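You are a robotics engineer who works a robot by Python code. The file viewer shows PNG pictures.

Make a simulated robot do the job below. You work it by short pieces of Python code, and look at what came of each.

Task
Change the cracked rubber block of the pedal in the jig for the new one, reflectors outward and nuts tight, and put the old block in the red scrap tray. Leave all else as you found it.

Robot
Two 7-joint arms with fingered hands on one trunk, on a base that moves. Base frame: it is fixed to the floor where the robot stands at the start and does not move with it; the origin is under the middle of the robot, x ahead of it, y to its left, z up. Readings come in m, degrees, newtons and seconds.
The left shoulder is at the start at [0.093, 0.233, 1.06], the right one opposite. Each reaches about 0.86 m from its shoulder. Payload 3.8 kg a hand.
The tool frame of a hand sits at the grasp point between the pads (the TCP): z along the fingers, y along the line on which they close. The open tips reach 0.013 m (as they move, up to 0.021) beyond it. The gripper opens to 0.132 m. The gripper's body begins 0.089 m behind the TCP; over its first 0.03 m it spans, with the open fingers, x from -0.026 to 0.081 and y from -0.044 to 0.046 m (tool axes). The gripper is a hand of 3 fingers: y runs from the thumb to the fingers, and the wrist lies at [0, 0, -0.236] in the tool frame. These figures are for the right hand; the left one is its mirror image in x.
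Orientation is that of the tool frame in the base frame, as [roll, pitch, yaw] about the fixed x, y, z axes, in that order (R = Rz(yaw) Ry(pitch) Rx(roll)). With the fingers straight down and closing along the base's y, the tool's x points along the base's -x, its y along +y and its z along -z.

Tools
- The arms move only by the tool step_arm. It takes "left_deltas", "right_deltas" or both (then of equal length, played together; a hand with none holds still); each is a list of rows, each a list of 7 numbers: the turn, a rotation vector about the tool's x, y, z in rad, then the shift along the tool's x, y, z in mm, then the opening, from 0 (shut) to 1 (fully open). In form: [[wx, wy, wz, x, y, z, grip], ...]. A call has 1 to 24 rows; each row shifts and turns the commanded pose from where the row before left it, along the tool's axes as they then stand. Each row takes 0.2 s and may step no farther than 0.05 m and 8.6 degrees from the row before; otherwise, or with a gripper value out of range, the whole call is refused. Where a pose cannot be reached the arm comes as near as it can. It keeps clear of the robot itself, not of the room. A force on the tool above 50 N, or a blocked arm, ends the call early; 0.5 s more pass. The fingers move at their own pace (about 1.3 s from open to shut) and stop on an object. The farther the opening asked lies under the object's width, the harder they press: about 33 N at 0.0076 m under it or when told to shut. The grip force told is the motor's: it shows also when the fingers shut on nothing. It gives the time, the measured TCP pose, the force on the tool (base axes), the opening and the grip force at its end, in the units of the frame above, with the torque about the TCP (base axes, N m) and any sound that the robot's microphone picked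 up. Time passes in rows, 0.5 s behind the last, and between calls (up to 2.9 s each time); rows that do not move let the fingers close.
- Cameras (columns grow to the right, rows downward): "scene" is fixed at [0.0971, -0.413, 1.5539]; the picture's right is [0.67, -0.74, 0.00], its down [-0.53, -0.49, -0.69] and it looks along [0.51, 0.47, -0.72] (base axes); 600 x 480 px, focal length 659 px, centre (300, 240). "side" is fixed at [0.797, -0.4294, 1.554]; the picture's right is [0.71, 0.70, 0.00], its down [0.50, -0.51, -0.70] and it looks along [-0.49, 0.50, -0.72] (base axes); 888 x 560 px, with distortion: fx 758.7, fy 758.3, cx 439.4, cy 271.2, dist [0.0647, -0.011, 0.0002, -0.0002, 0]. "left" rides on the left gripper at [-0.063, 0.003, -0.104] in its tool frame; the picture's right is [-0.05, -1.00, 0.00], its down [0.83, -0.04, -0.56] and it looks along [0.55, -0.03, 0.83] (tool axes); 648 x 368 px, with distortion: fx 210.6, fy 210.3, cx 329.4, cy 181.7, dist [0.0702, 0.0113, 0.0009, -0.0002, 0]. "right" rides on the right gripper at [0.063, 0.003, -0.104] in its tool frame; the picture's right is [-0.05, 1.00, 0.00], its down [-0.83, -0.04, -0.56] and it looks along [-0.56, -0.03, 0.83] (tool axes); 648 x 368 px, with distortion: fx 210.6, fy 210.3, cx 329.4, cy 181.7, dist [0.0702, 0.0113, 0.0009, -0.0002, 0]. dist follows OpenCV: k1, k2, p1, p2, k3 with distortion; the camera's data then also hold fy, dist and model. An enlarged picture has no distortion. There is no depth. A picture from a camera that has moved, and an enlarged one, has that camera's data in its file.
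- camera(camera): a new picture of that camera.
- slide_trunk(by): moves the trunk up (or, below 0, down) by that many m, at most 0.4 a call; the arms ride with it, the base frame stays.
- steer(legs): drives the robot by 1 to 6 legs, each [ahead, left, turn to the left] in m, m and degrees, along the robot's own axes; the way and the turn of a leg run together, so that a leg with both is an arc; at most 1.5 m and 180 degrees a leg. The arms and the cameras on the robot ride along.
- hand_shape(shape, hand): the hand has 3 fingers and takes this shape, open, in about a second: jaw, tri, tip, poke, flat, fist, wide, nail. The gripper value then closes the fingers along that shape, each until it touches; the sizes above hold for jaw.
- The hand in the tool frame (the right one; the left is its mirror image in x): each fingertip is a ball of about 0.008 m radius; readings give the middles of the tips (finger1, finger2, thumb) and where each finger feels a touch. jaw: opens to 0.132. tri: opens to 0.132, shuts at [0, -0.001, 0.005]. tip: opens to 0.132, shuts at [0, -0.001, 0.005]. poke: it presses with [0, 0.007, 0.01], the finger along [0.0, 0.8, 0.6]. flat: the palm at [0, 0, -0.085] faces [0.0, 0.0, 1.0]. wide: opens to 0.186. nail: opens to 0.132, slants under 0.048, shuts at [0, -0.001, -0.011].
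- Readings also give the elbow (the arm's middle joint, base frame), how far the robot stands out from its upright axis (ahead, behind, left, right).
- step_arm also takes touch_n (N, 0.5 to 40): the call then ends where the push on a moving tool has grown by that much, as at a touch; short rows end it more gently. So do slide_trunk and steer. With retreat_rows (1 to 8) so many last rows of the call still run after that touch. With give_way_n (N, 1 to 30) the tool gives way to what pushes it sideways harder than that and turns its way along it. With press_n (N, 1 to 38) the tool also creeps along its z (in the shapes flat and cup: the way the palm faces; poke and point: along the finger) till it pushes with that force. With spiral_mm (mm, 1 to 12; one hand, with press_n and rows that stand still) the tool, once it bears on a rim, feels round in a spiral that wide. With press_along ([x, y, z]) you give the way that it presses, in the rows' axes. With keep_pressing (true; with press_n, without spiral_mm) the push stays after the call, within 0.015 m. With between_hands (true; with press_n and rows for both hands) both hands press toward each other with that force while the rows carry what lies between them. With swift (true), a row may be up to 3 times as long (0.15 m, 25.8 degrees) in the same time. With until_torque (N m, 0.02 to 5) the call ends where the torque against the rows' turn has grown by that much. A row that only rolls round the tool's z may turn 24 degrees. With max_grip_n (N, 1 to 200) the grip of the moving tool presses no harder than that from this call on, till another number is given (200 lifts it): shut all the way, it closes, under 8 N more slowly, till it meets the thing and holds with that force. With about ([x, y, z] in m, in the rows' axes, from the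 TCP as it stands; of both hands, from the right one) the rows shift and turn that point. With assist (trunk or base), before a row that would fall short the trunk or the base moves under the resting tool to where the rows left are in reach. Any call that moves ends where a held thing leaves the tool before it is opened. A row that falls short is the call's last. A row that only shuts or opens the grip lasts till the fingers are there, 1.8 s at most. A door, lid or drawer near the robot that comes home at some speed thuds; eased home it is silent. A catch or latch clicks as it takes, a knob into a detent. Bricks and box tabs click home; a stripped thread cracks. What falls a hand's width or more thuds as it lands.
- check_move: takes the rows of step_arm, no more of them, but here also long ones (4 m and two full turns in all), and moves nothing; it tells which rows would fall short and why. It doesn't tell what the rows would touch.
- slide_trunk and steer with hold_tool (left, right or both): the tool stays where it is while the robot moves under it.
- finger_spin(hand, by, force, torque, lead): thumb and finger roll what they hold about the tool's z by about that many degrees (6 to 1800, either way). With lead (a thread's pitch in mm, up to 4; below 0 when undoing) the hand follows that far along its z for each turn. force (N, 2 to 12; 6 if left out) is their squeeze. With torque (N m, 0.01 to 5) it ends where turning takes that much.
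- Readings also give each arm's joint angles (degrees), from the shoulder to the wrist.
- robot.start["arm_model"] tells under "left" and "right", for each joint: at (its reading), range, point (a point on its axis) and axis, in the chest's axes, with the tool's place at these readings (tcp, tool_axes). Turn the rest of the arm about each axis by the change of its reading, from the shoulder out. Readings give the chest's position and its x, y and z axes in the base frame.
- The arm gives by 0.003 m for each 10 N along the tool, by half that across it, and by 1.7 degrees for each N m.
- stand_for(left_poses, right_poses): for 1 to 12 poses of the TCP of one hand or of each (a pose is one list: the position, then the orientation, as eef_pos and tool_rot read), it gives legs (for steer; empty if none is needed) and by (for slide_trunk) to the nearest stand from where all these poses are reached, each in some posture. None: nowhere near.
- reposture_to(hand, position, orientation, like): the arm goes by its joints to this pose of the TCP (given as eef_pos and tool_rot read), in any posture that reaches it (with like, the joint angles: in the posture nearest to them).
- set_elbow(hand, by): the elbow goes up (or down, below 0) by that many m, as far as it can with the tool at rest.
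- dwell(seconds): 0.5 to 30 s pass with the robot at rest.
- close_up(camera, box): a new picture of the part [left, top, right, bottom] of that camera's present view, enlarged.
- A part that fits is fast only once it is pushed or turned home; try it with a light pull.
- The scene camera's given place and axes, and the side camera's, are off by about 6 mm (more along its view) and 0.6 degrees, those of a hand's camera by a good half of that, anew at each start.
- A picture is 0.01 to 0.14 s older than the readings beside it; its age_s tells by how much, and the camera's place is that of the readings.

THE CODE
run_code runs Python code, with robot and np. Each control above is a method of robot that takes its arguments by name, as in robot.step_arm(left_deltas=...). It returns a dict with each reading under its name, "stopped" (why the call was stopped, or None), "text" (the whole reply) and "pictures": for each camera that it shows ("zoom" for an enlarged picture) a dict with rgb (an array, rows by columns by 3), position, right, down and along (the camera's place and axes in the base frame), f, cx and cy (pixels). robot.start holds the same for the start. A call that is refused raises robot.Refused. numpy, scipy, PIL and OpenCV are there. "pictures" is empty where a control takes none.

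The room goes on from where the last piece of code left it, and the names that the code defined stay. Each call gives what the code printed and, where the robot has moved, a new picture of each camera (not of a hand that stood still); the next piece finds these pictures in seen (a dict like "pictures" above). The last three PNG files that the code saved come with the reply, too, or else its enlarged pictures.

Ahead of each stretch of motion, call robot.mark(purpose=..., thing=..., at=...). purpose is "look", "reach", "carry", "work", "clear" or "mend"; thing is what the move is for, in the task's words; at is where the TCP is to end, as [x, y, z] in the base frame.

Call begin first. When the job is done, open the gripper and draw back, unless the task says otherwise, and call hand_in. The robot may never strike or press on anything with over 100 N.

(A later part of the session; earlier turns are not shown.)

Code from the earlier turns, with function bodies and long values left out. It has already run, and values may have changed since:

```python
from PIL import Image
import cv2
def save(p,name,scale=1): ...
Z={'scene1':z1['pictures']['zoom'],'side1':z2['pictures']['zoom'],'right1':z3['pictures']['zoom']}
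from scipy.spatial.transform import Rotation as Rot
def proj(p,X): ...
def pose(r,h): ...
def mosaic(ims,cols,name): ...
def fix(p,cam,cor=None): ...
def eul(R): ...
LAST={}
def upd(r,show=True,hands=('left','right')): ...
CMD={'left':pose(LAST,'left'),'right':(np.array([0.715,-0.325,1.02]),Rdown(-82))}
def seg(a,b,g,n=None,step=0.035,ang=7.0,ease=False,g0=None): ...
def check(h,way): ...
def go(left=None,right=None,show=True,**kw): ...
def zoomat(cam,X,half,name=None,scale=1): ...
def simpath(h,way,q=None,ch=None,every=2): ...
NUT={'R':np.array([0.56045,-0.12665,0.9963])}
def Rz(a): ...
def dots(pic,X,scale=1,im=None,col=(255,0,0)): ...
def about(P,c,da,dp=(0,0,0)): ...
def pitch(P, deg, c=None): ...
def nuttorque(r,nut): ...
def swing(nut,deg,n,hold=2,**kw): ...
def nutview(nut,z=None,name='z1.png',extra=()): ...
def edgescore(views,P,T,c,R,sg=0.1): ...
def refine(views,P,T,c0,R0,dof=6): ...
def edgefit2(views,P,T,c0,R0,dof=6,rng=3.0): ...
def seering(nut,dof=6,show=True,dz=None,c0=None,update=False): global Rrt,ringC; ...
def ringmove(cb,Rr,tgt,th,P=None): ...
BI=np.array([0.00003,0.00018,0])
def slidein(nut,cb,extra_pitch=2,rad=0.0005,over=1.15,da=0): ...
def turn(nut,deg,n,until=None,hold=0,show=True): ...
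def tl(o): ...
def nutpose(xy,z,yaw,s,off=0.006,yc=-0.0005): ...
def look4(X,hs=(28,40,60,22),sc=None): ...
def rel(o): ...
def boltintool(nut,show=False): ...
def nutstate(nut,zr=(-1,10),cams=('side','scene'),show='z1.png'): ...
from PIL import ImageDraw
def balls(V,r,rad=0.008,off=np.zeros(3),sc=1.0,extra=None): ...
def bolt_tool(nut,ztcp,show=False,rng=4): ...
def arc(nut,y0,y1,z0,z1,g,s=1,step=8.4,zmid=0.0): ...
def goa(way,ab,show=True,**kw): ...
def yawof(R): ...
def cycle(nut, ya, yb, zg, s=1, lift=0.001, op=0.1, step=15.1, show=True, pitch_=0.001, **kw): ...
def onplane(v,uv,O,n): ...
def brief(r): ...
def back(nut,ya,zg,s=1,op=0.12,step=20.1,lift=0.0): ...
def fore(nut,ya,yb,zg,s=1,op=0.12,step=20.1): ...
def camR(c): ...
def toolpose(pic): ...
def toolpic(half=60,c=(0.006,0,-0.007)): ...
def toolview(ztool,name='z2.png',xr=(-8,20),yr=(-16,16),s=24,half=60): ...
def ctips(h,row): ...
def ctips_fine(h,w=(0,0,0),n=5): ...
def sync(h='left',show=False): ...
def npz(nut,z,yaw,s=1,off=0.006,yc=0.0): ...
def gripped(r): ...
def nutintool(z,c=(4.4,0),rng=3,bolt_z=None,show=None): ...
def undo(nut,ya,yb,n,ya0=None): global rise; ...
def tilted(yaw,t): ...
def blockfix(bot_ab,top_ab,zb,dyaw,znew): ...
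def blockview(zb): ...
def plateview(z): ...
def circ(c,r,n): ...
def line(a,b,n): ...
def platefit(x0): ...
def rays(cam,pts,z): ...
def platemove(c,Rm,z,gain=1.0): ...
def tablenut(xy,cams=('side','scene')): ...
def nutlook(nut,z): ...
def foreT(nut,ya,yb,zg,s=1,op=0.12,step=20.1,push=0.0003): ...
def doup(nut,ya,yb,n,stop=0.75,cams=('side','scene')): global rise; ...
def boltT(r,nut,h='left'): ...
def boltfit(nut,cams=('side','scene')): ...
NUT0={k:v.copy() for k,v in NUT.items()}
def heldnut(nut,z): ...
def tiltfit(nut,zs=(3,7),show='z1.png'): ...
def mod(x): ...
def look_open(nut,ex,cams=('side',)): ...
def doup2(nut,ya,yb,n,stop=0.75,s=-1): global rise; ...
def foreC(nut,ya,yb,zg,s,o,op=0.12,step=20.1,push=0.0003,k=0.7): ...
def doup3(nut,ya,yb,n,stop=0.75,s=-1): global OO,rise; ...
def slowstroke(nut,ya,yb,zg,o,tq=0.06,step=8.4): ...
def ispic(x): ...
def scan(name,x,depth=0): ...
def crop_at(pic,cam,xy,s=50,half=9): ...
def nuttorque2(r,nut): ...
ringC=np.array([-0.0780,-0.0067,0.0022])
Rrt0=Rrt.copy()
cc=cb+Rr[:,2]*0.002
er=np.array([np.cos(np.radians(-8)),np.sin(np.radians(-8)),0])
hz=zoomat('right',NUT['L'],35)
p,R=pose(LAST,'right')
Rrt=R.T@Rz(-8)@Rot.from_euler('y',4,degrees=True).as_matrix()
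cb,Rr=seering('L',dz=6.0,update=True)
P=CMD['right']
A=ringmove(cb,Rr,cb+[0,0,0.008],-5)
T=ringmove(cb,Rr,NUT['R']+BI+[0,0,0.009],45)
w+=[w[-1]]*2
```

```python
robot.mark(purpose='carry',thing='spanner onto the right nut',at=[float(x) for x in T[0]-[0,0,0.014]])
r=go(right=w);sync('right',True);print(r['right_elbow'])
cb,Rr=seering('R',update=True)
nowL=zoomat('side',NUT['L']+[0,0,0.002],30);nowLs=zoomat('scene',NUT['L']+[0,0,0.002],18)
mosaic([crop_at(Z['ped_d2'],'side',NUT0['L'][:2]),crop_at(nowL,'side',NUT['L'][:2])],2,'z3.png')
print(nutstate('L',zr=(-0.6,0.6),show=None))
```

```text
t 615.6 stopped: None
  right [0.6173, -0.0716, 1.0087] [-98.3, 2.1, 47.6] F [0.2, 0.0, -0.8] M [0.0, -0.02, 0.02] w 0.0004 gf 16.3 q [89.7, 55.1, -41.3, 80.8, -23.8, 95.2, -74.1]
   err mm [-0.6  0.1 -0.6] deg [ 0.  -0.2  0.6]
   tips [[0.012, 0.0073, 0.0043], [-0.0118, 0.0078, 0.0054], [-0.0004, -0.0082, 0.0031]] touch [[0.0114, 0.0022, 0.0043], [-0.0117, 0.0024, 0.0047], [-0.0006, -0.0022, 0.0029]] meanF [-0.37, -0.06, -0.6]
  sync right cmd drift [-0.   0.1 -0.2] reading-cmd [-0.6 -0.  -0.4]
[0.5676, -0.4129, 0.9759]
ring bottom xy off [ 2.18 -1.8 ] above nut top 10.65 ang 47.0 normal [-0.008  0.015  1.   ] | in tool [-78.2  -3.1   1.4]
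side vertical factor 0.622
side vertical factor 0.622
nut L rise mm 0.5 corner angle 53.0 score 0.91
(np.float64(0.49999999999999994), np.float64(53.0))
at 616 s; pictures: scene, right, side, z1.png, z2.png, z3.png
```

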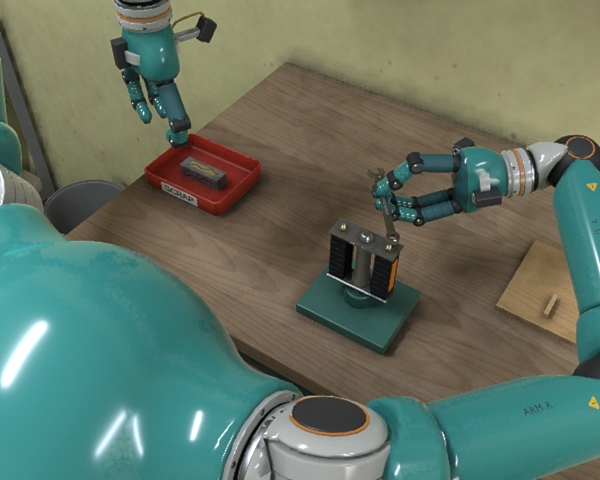

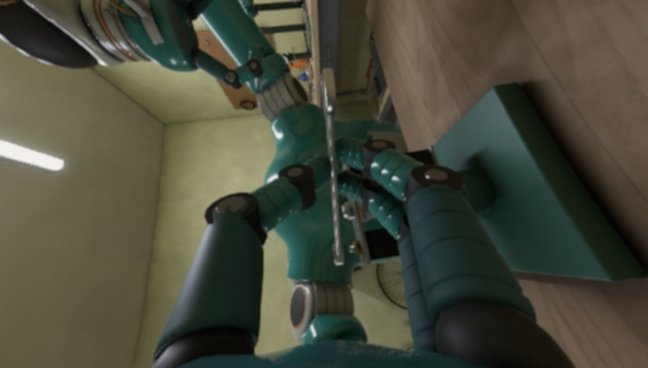

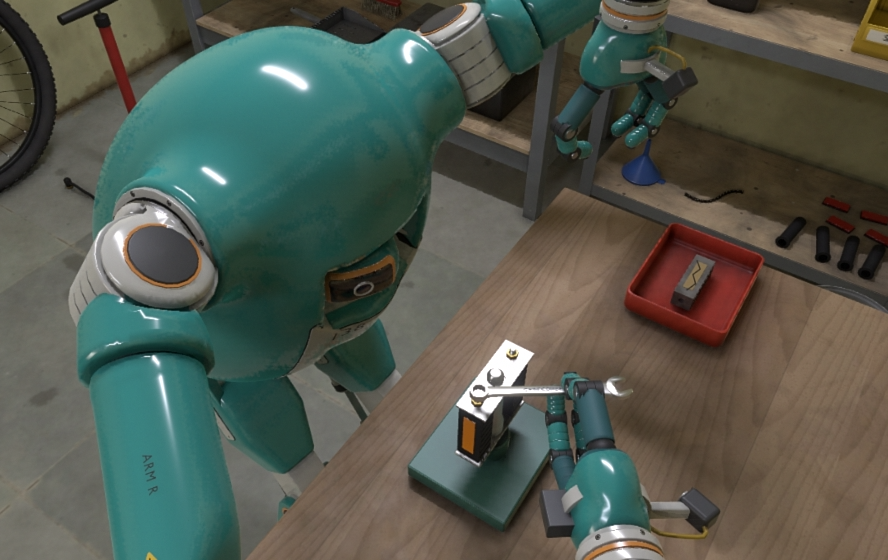

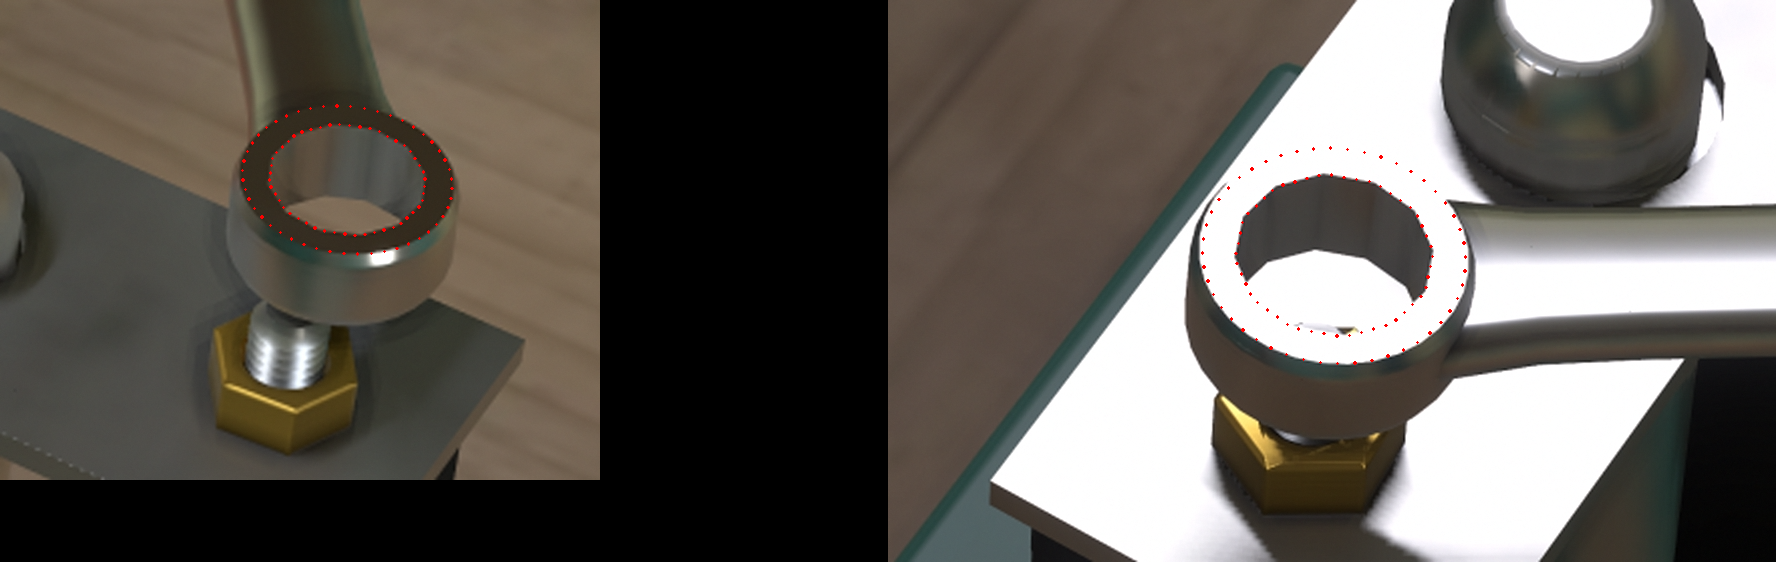

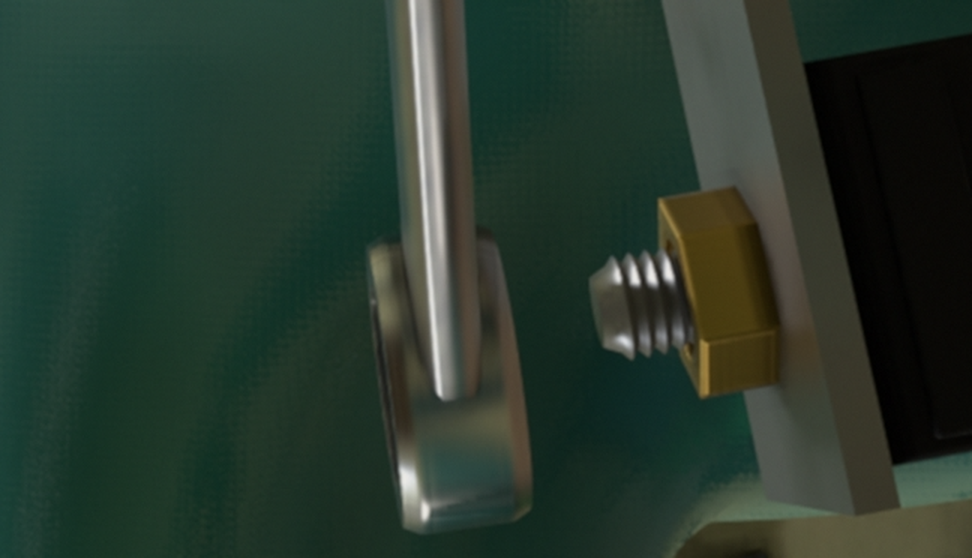

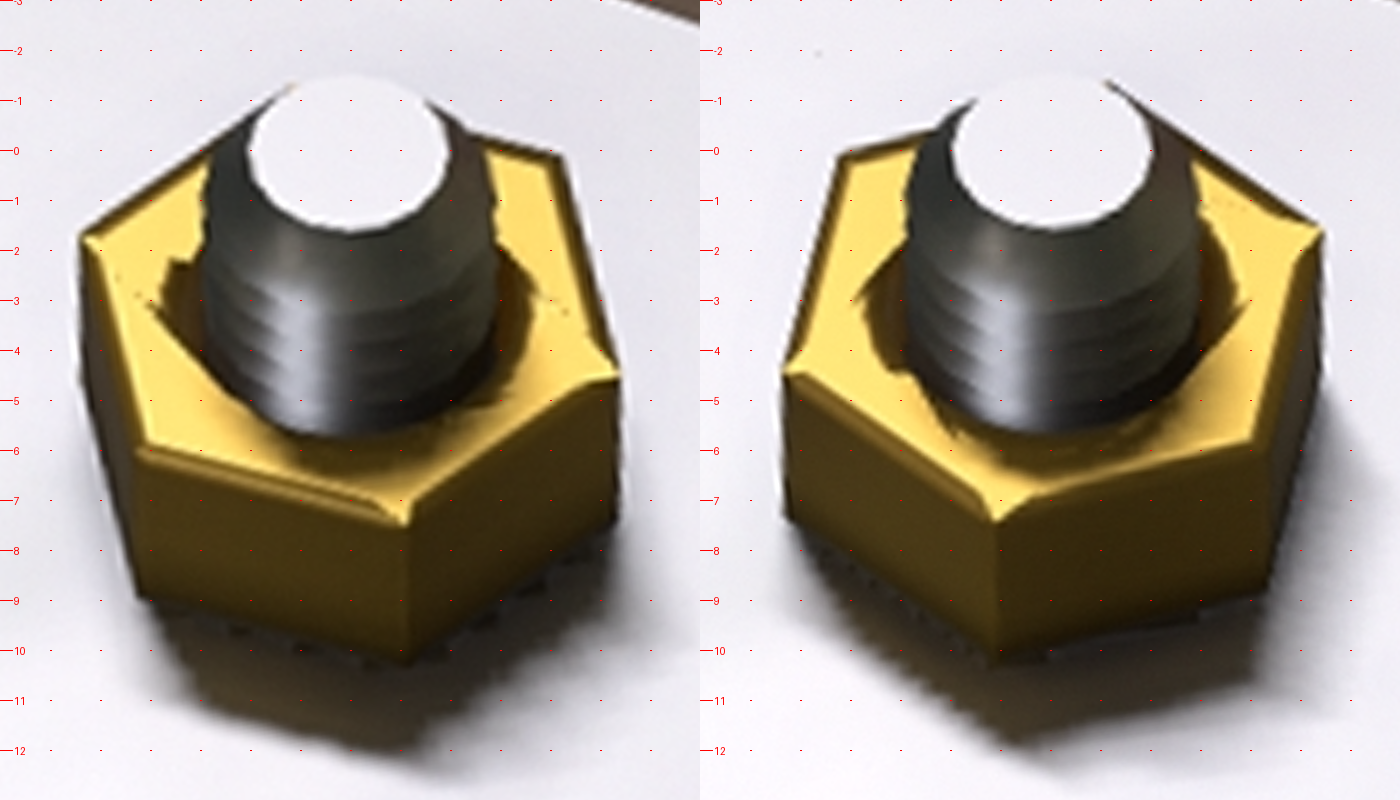

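```python
P=CMD['right']
T=ringmove(cb,Rr,NUT['R']+BI+[0,0,0.0015],45.0);mid=ringmove(cb,Rr,NUT['R']+BI+[0,0,0.0075],45.0)
w=seg(P,mid,0,n=2)+seg(mid,T,0,n=3)+[(T[0],T[1],0)]*2
r=go(right=w);sync('right',True)
cb,Rr=seering('R',update=True)
```

```text
t 617.1 stopped: None
  right [0.617, -0.0704, 0.9999] [-97.5, 2.1, 45.3] F [-1.0, -0.3, 0.0] M [-0.02, -0.01, -0.03] w 0.0004 gf 16.9 q [87.4, 56.0, -40.7, 82.8, -24.0, 92.4, -74.6]
   err mm [-0.7  1.2 -0.4] deg [-0.3 -0.1  0.2]
   tips [[0.012, 0.0073, 0.0043], [-0.0118, 0.0078, 0.0054], [-0.0004, -0.0082, 0.0031]] touch [[0.0109, 0.0024, 0.0042], [-0.0126, 0.0016, 0.0035], [0.0006, -0.0018, 0.0041]] meanF [-0.16, -0.31, -0.48]
  sync right cmd drift [-0.   0.1 -0.1] reading-cmd [-0.7  1.1 -0.3]
ring bottom xy off [-0.48  1.69] above nut top 2.19 ang 45.5 normal [0.004 0.006 1.   ] | in tool [-78.3  -3.4   1.4]
at 617 s; pictures: scene, right, side, z1.png, z2.png
```

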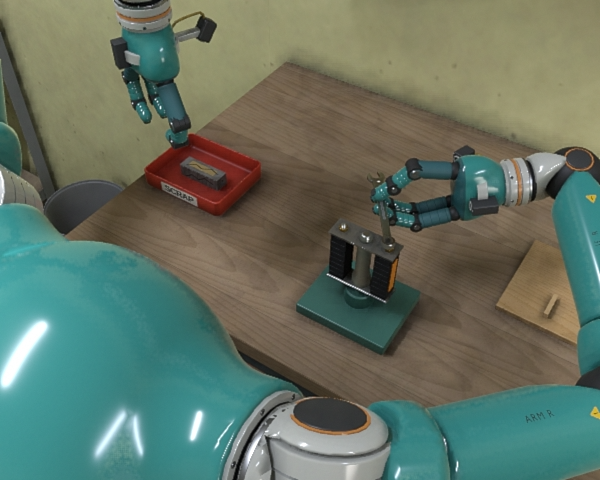

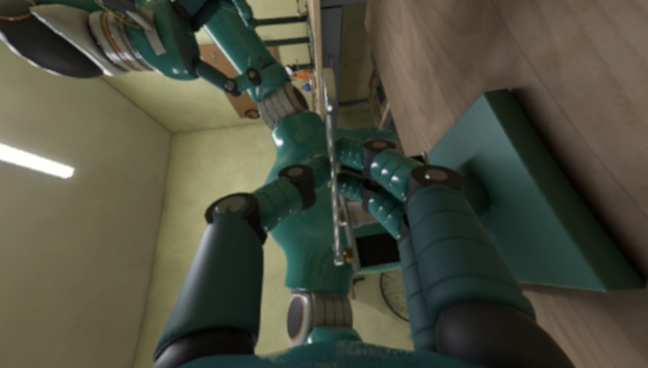

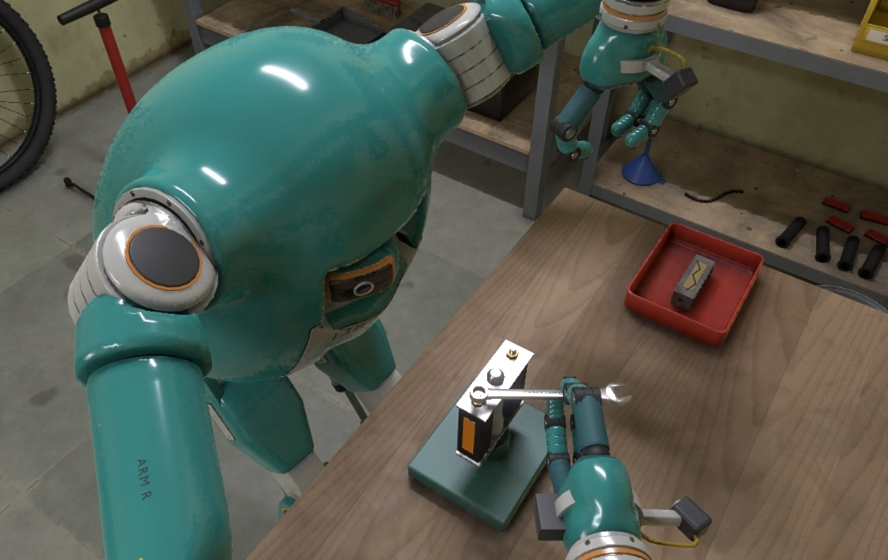

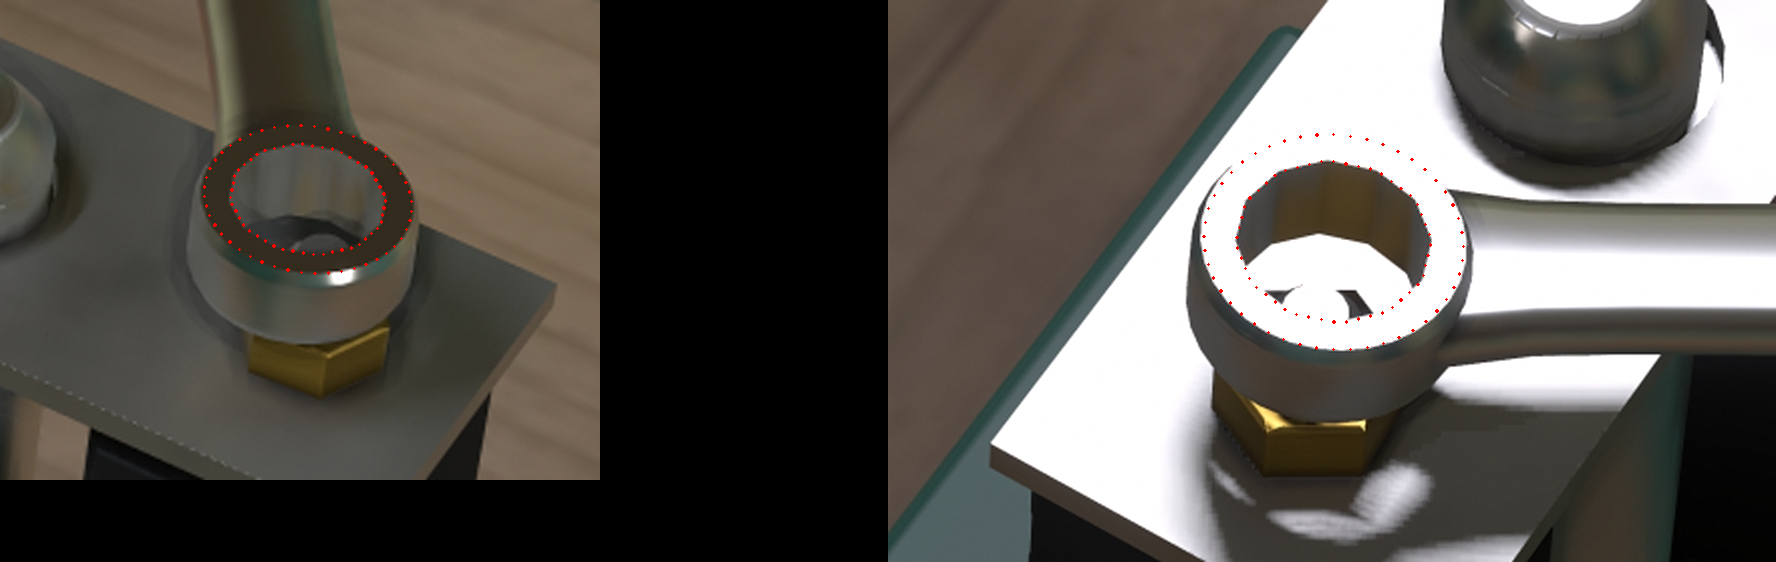

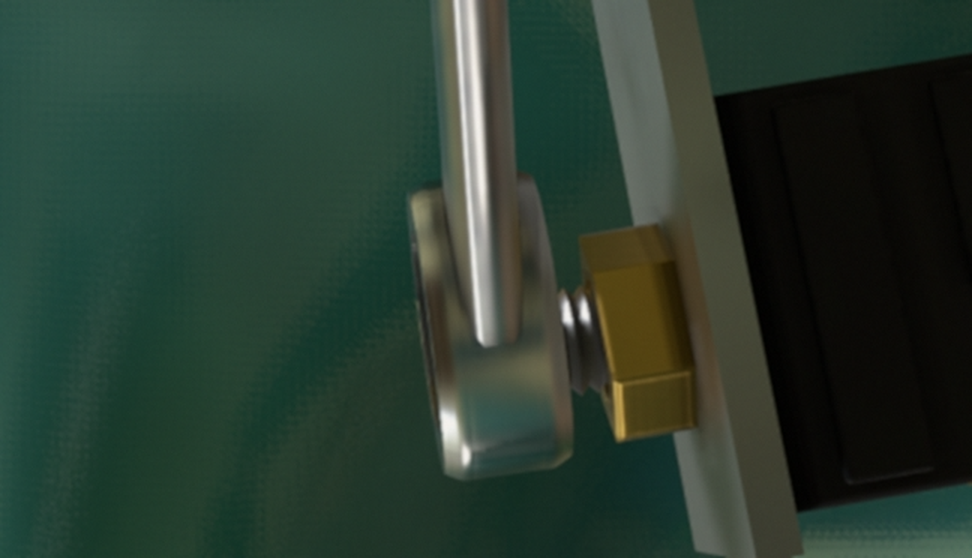

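```python
P=CMD['right']
T=ringmove(cb,Rr,NUT['R']+BI+[0,0,0.0008],45.0)
w=seg(P,T,0,n=3)+[(T[0],T[1],0)]+[(*pitch(T,d),0) for d in (1.5,3,4.5,6,6,6)]
r=go(right=w);sync('right',True)
cb,Rr=seering('R',dz=-2.0)
```

```text
t 619.2 stopped: None
  right [0.6177, -0.0751, 0.9988] [-97.4, -4.4, 44.7] F [0.3, -0.5, 0.0] M [-0.02, 0.05, 0.0] w 0.0002 gf 17.6 q [85.5, 56.1, -38.3, 83.6, -25.1, 91.7, -80.0]
   err mm [-0.9 -1.6 -0.6] deg [-0.2 -0.1  0.2]
   tips [[0.012, 0.0073, 0.0043], [-0.0118, 0.0078, 0.0054], [-0.0004, -0.0082, 0.0031]] touch [[0.0116, 0.0023, 0.0045], [-0.0104, 0.0016, 0.0045], [0.0, -0.0017, 0.0044]] meanF [-0.52, -0.18, -0.28]
  sync right cmd drift [0.2 0.1 0. ] reading-cmd [-1.1 -1.7 -0.7]
ring bottom xy off [0.35 0.02] above nut top -4.56 ang 45.1 normal [-0.05  -0.051  0.997] | in tool [-76.2  -6.6   2.3]
at 619 s; pictures: scene, right, side, z1.png, z2.png
```

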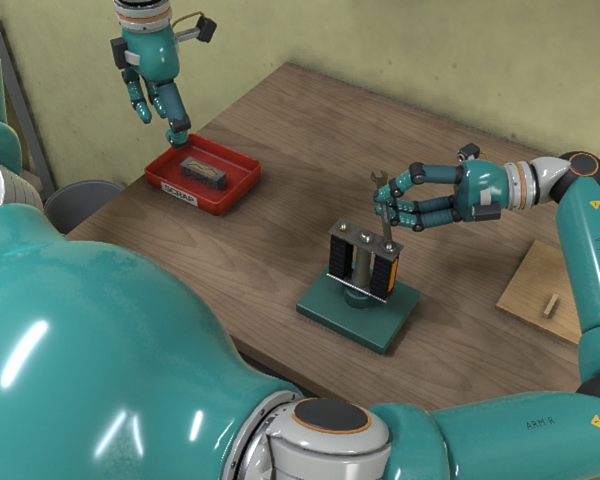

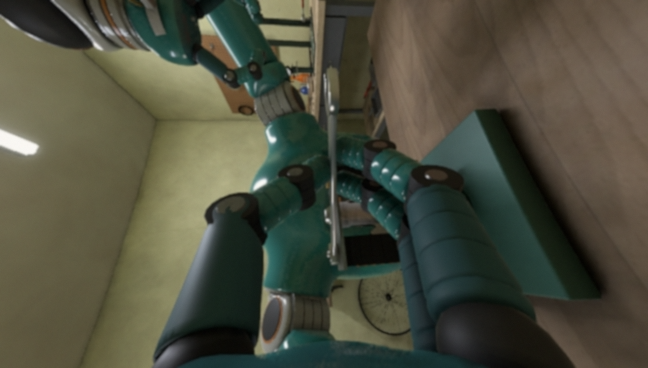

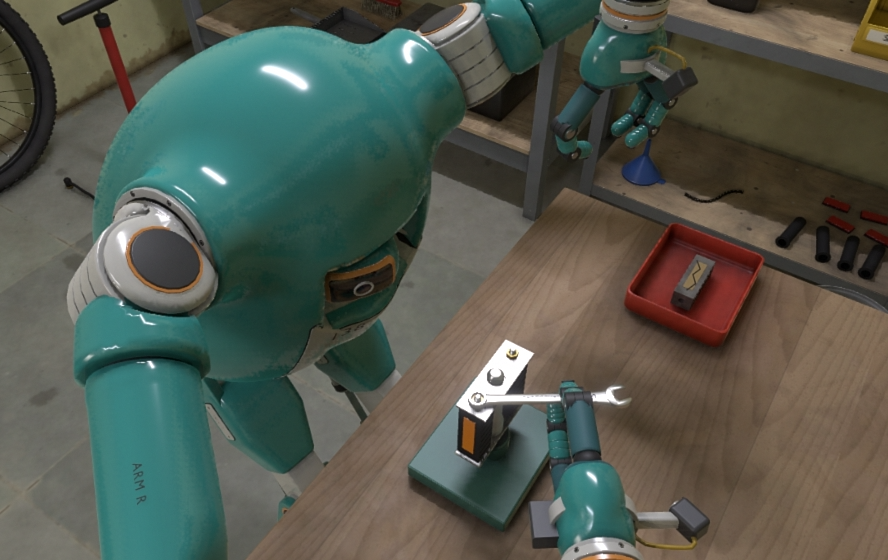

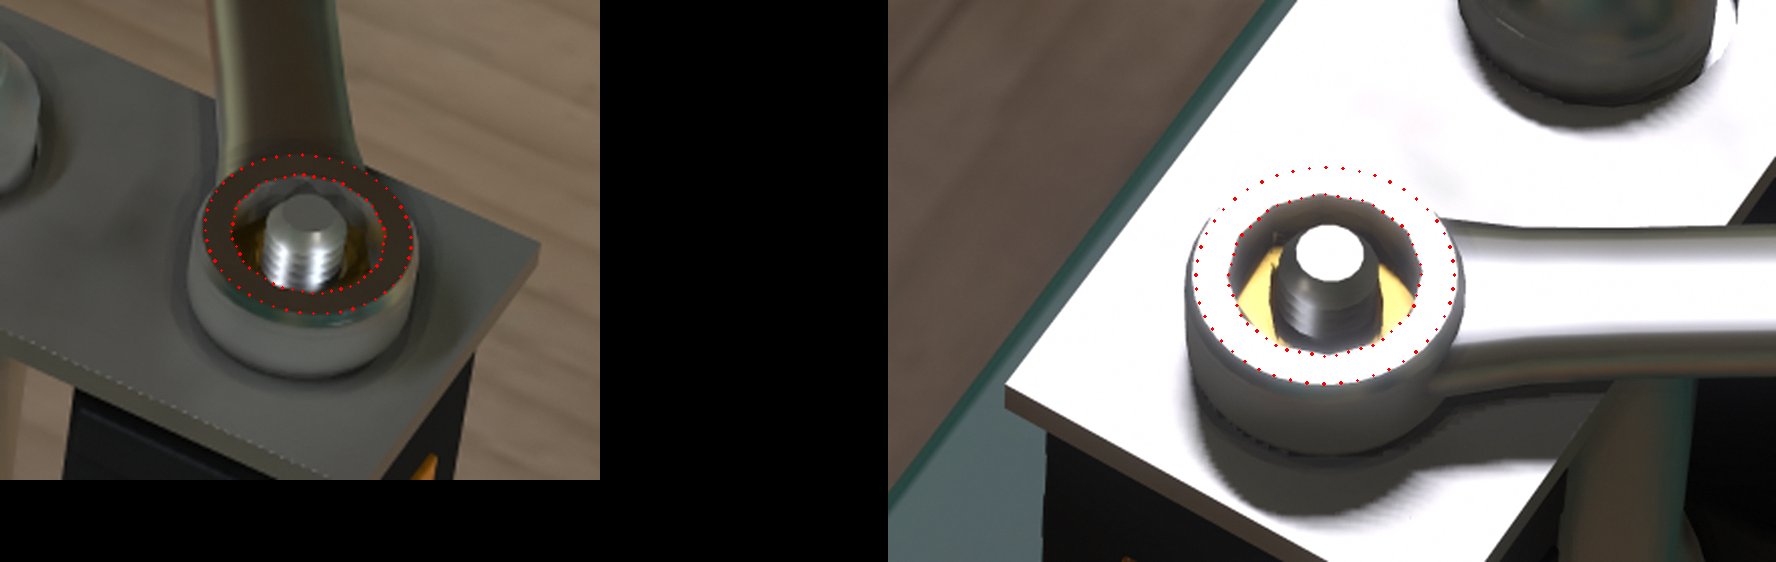

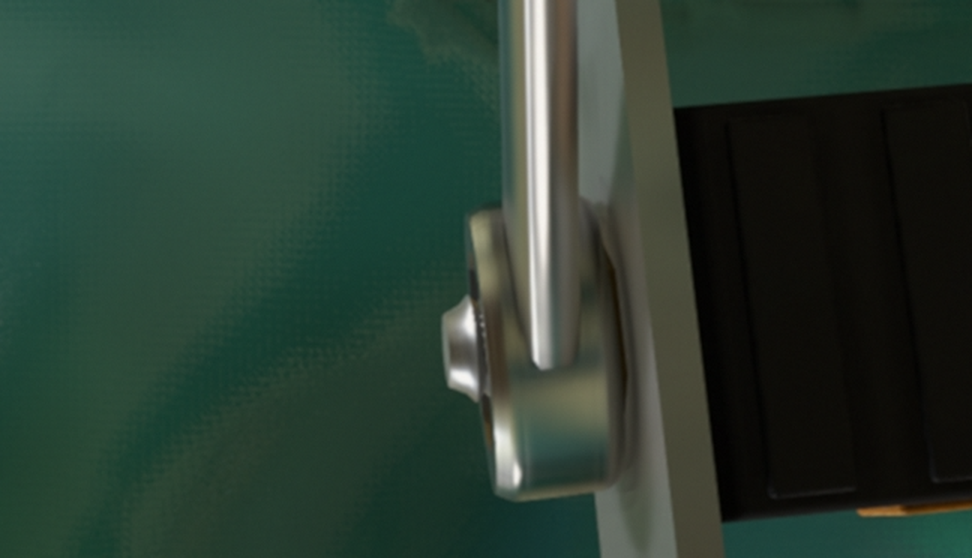

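```python
robot.mark(purpose='work',thing='right nut (spanner)',at=[float(x) for x in about(CMD['right'],NUT['R'],-36)[0]])
P=CMD['right'];cc=cb+[0,0,0.003]
w=[(*about(pitch(P,-3.8*i/3,cc),NUT['R'],-12*i/6),0) for i in (1,2,3)]+[(*about(pitch(P,-3.8,cc),NUT['R'],-12*i/6),0) for i in (4,5,6)]
r=go(right=w+[w[-1]]*3);sync('right',True);print('torque',nuttorque(r,'R'),nuttorque2(r,'R'))
if nuttorque(r,'R')<0.16:
    r=turn('R',-14,7,until=0.15,hold=4);sync('right',True);print('by force',nuttorque2(r,'R'))
cb,Rr=seering('R',dz=-4.6);boltfit('L')
```

```text
t 621.1 stopped: None
  right [0.6278, -0.086, 0.9949] [-97.5, -0.9, 33.0] F [-2.1, 0.8, -0.3] M [0.0, 0.03, 0.01] w 0.0002 gf 16.8 q [79.3, 63.6, -35.5, 91.4, -24.7, 80.7, -76.1]
   err mm [-0.9  0.5  0.6] deg [-0.1 -0.4  0.5]
   tips [[0.012, 0.0073, 0.0043], [-0.0118, 0.0078, 0.0054], [-0.0004, -0.0082, 0.0031]] touch [[0.0122, 0.0021, 0.0043], [-0.0119, 0.0011, 0.0041], [-0.0001, -0.0023, 0.0042]] meanF [-1.98, 1.49, -0.26]
  sync right cmd drift [0.1 0.1 0.2] reading-cmd [-1.   0.4  0.4]
torque 0.189 0.179
ring bottom xy off [0.14 0.01] above nut top -4.59 ang 33.2 normal [-0.007 -0.018  1.   ] | in tool [-77.7  -5.8   1.6]
bolt L shift [ 0.06 -0.01] 0.67
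at 621 s; pictures: scene, right, side, z1.png, z2.png
```

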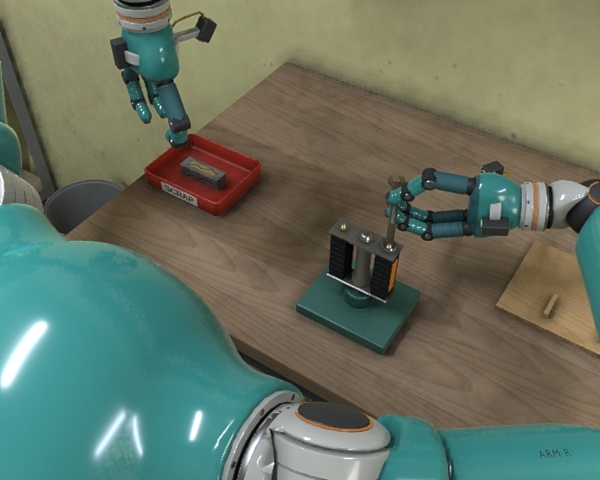

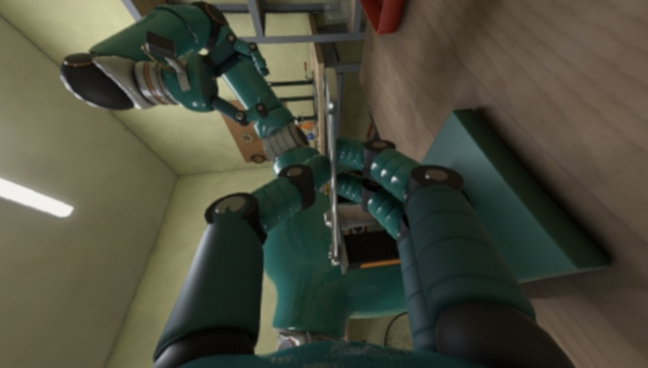

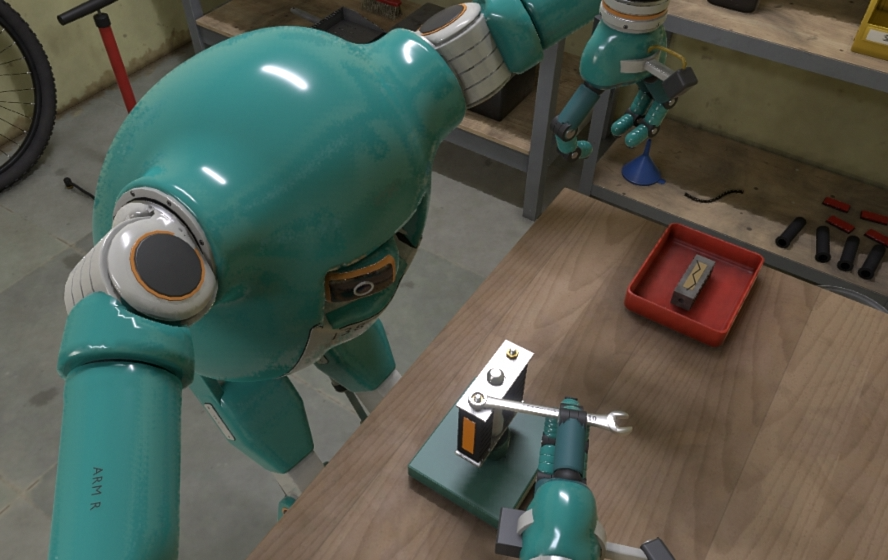

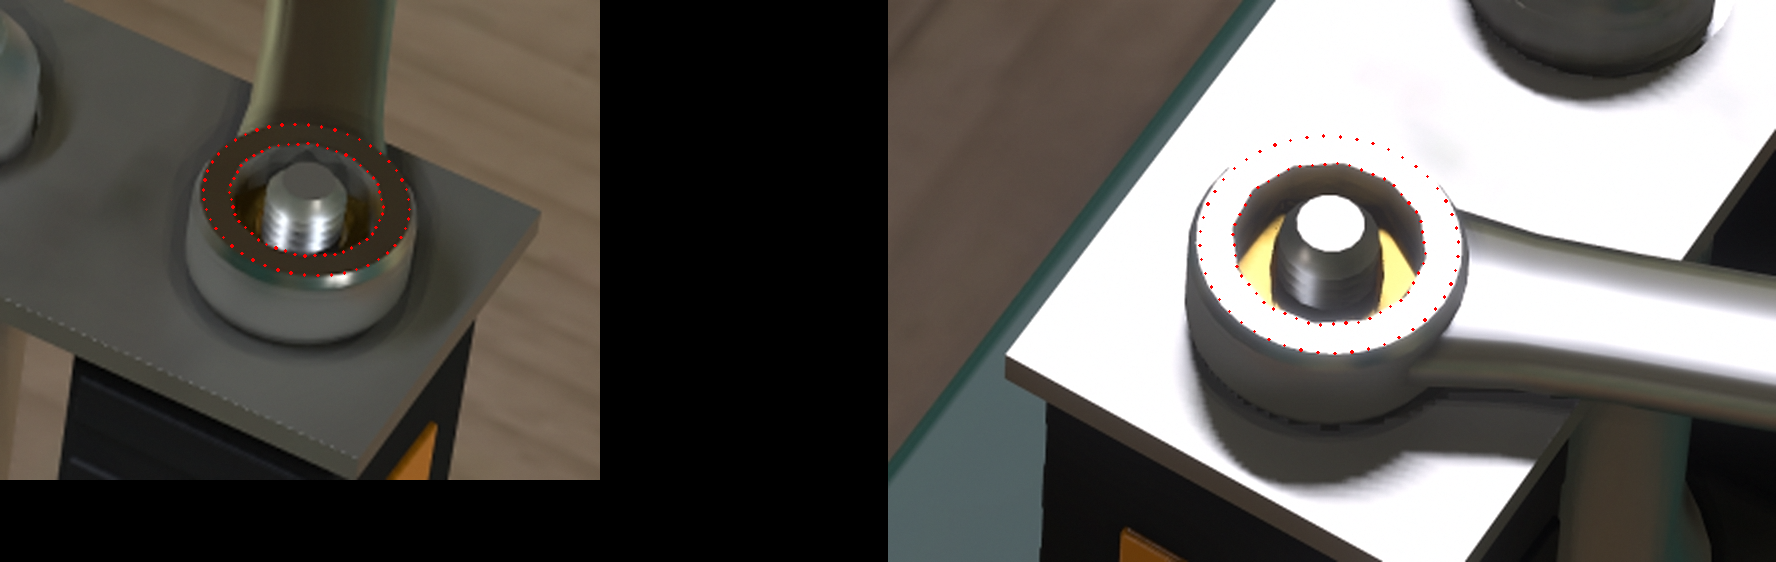

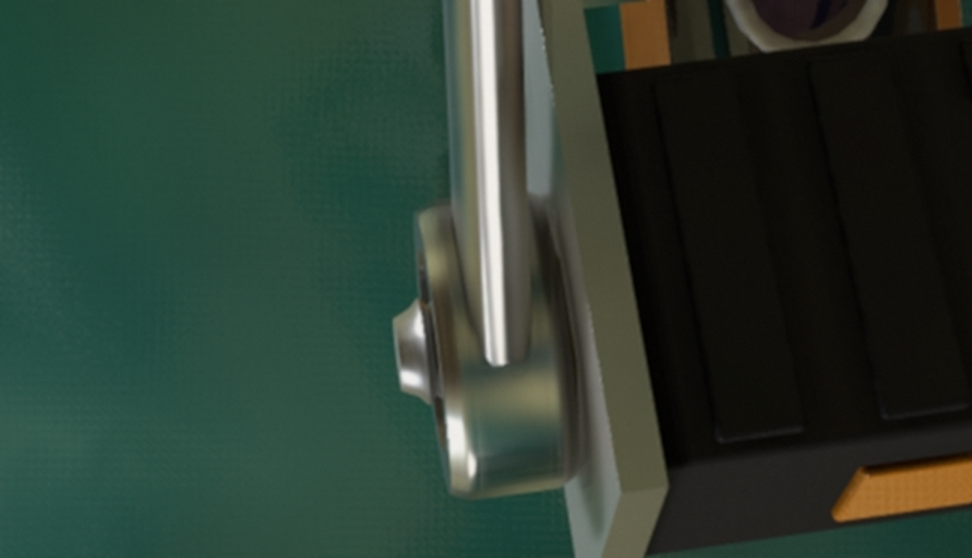

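```python
def topview(nut,z=None,name='z1.png'):
    z=NUT[nut][2] if z is None else z;X=np.array([*NUT[nut][:2],z]);out=[]
    for cam,h in(('side',30),('scene',18)):
        v=fix(zoomat(cam,X,h),cam);s=45;U,V_=np.meshgrid(np.arange(-8,8,1/s),np.arange(8,-8,-1/s))
        uv=proj(v,X+np.stack([U.ravel(),V_.ravel(),0*U.ravel()],1)/1000).astype(np.float32)
        im=Image.fromarray(cv2.remap(v['rgb'],uv[:,0].reshape(U.shape)-0.5,uv[:,1].reshape(U.shape)-0.5,cv2.INTER_CUBIC));d=ImageDraw.Draw(im)
        for a_ in range(0,360,10):
            u_,v_=360+s*5.7*np.cos(np.radians(a_)),360-s*5.7*np.sin(np.radians(a_));d.ellipse([u_-1.5,v_-1.5,u_+1.5,v_+1.5],fill=(255,0,0))
            d.text((360+s*6.6*np.cos(np.radians(a_))-8,360-s*6.6*np.sin(np.radians(a_))-5),str(a_),fill=(255,0,0))
        out.append(im)
    mosaic(out,2,name)
topview('R')
r=robot.dwell(seconds=2.0);upd(r,False);print(r['right_mean force'] if 'right_mean force' in r else r['right_ft_force'],r['right_moment'],nuttorque2(r,'R'))
```

```text
[-2.29, 1.06, -0.43] [0.01, 0.01, 0.03] 0.163
at 623 s; pictures: scene, side, z1.png
```

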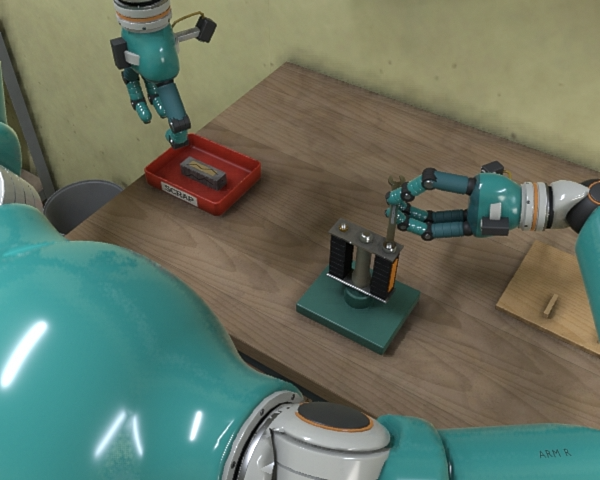

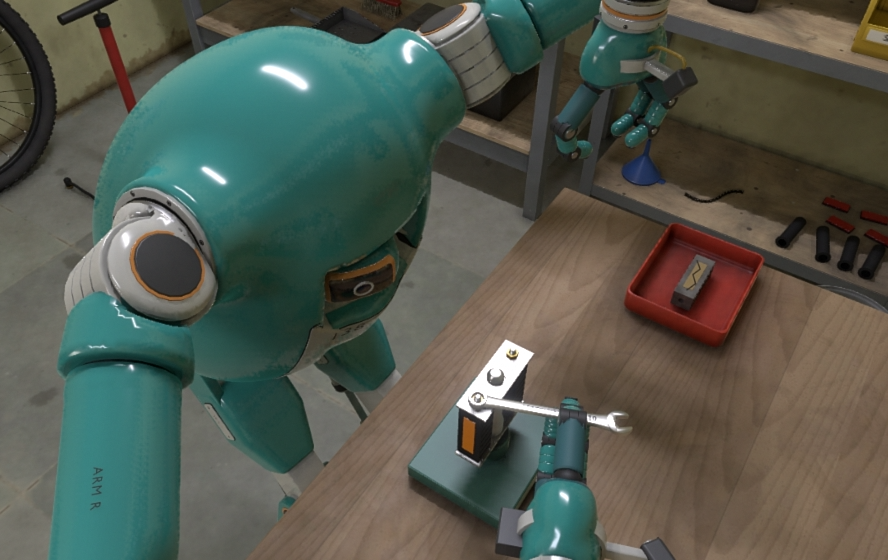

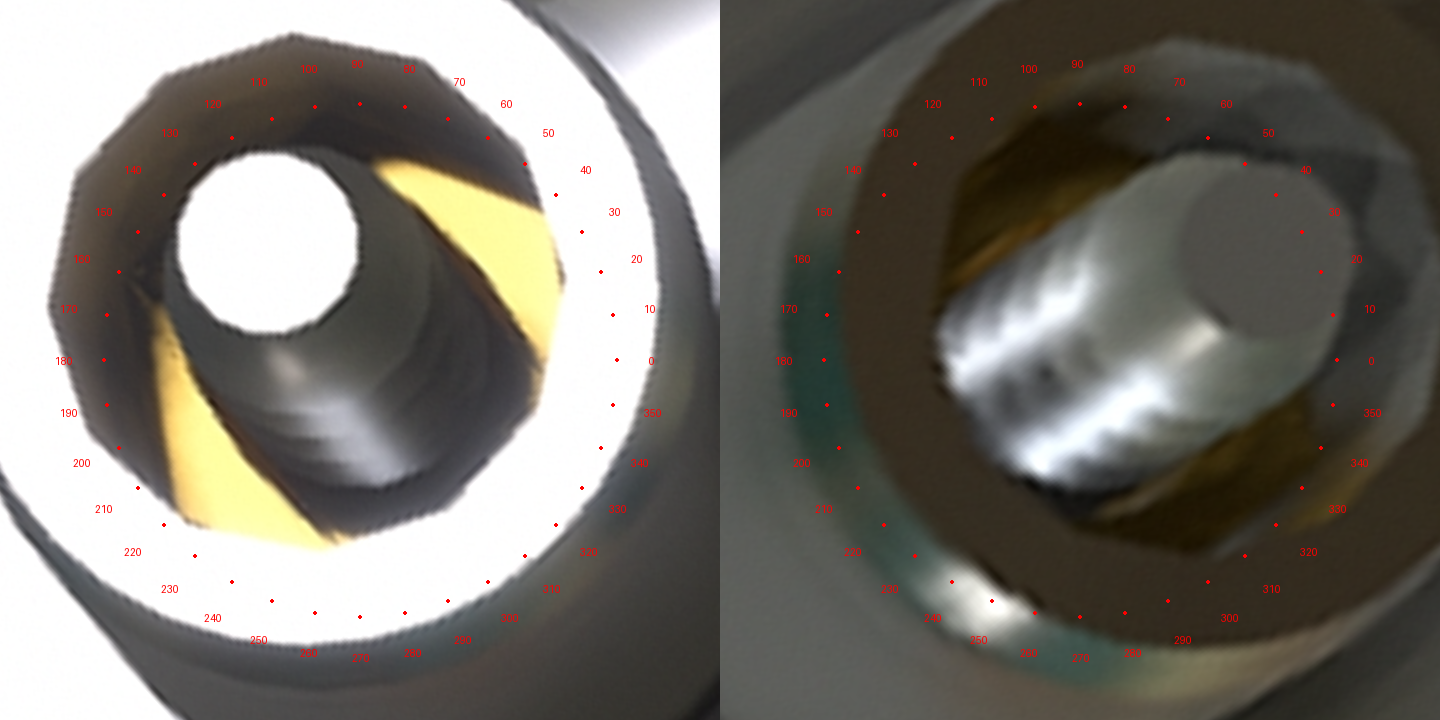

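```python
r=turn('R',-5,5,until=0.12,hold=4);sync('right',True);print('by force',nuttorque2(r,'R'))
cb,Rr=seering('R',dz=-4.6,show=False);boltfit('L');topview('R');print([l for l in r['text'].split('\n') if 'sound' in l or 'hear' in l])
```

```text
t 625.0 stopped None turned -4.5 torque 0.166 elbow [0.5124, -0.4822, 0.9663]
  right [0.6312, -0.0924, 0.994] [-97.5, -0.8, 28.0] F [-1.5, 1.0, -0.5] M [-0.01, 0.0, 0.01] w 0.0002 gf 17.1 q [76.1, 66.6, -33.7, 95.1, -24.5, 75.5, -75.7]
   err mm [-0.8  0.  -0.5] deg [-0.2 -0.3  0.5]
   tips [[0.012, 0.0073, 0.0043], [-0.0118, 0.0078, 0.0054], [-0.0004, -0.0082, 0.0031]] touch [[0.012, 0.002, 0.004], [-0.0111, 0.0003, 0.0039], [0.0005, -0.0023, 0.0032]] meanF [-1.7, 1.41, -0.19]
  sync right cmd drift [ 0.1 -0.   0.1] reading-cmd [-0.9  0.1 -0.6]
by force 0.156
ring bottom xy off [ 0.15 -0.  ] above nut top -4.6 ang 29.3 normal [-0.005 -0.017  1.   ] | in tool [-77.6  -6.6   1.9]
bolt L shift [ 0.1  -0.05] 0.67
[]
at 625 s; pictures: scene, right, side, z1.png
```

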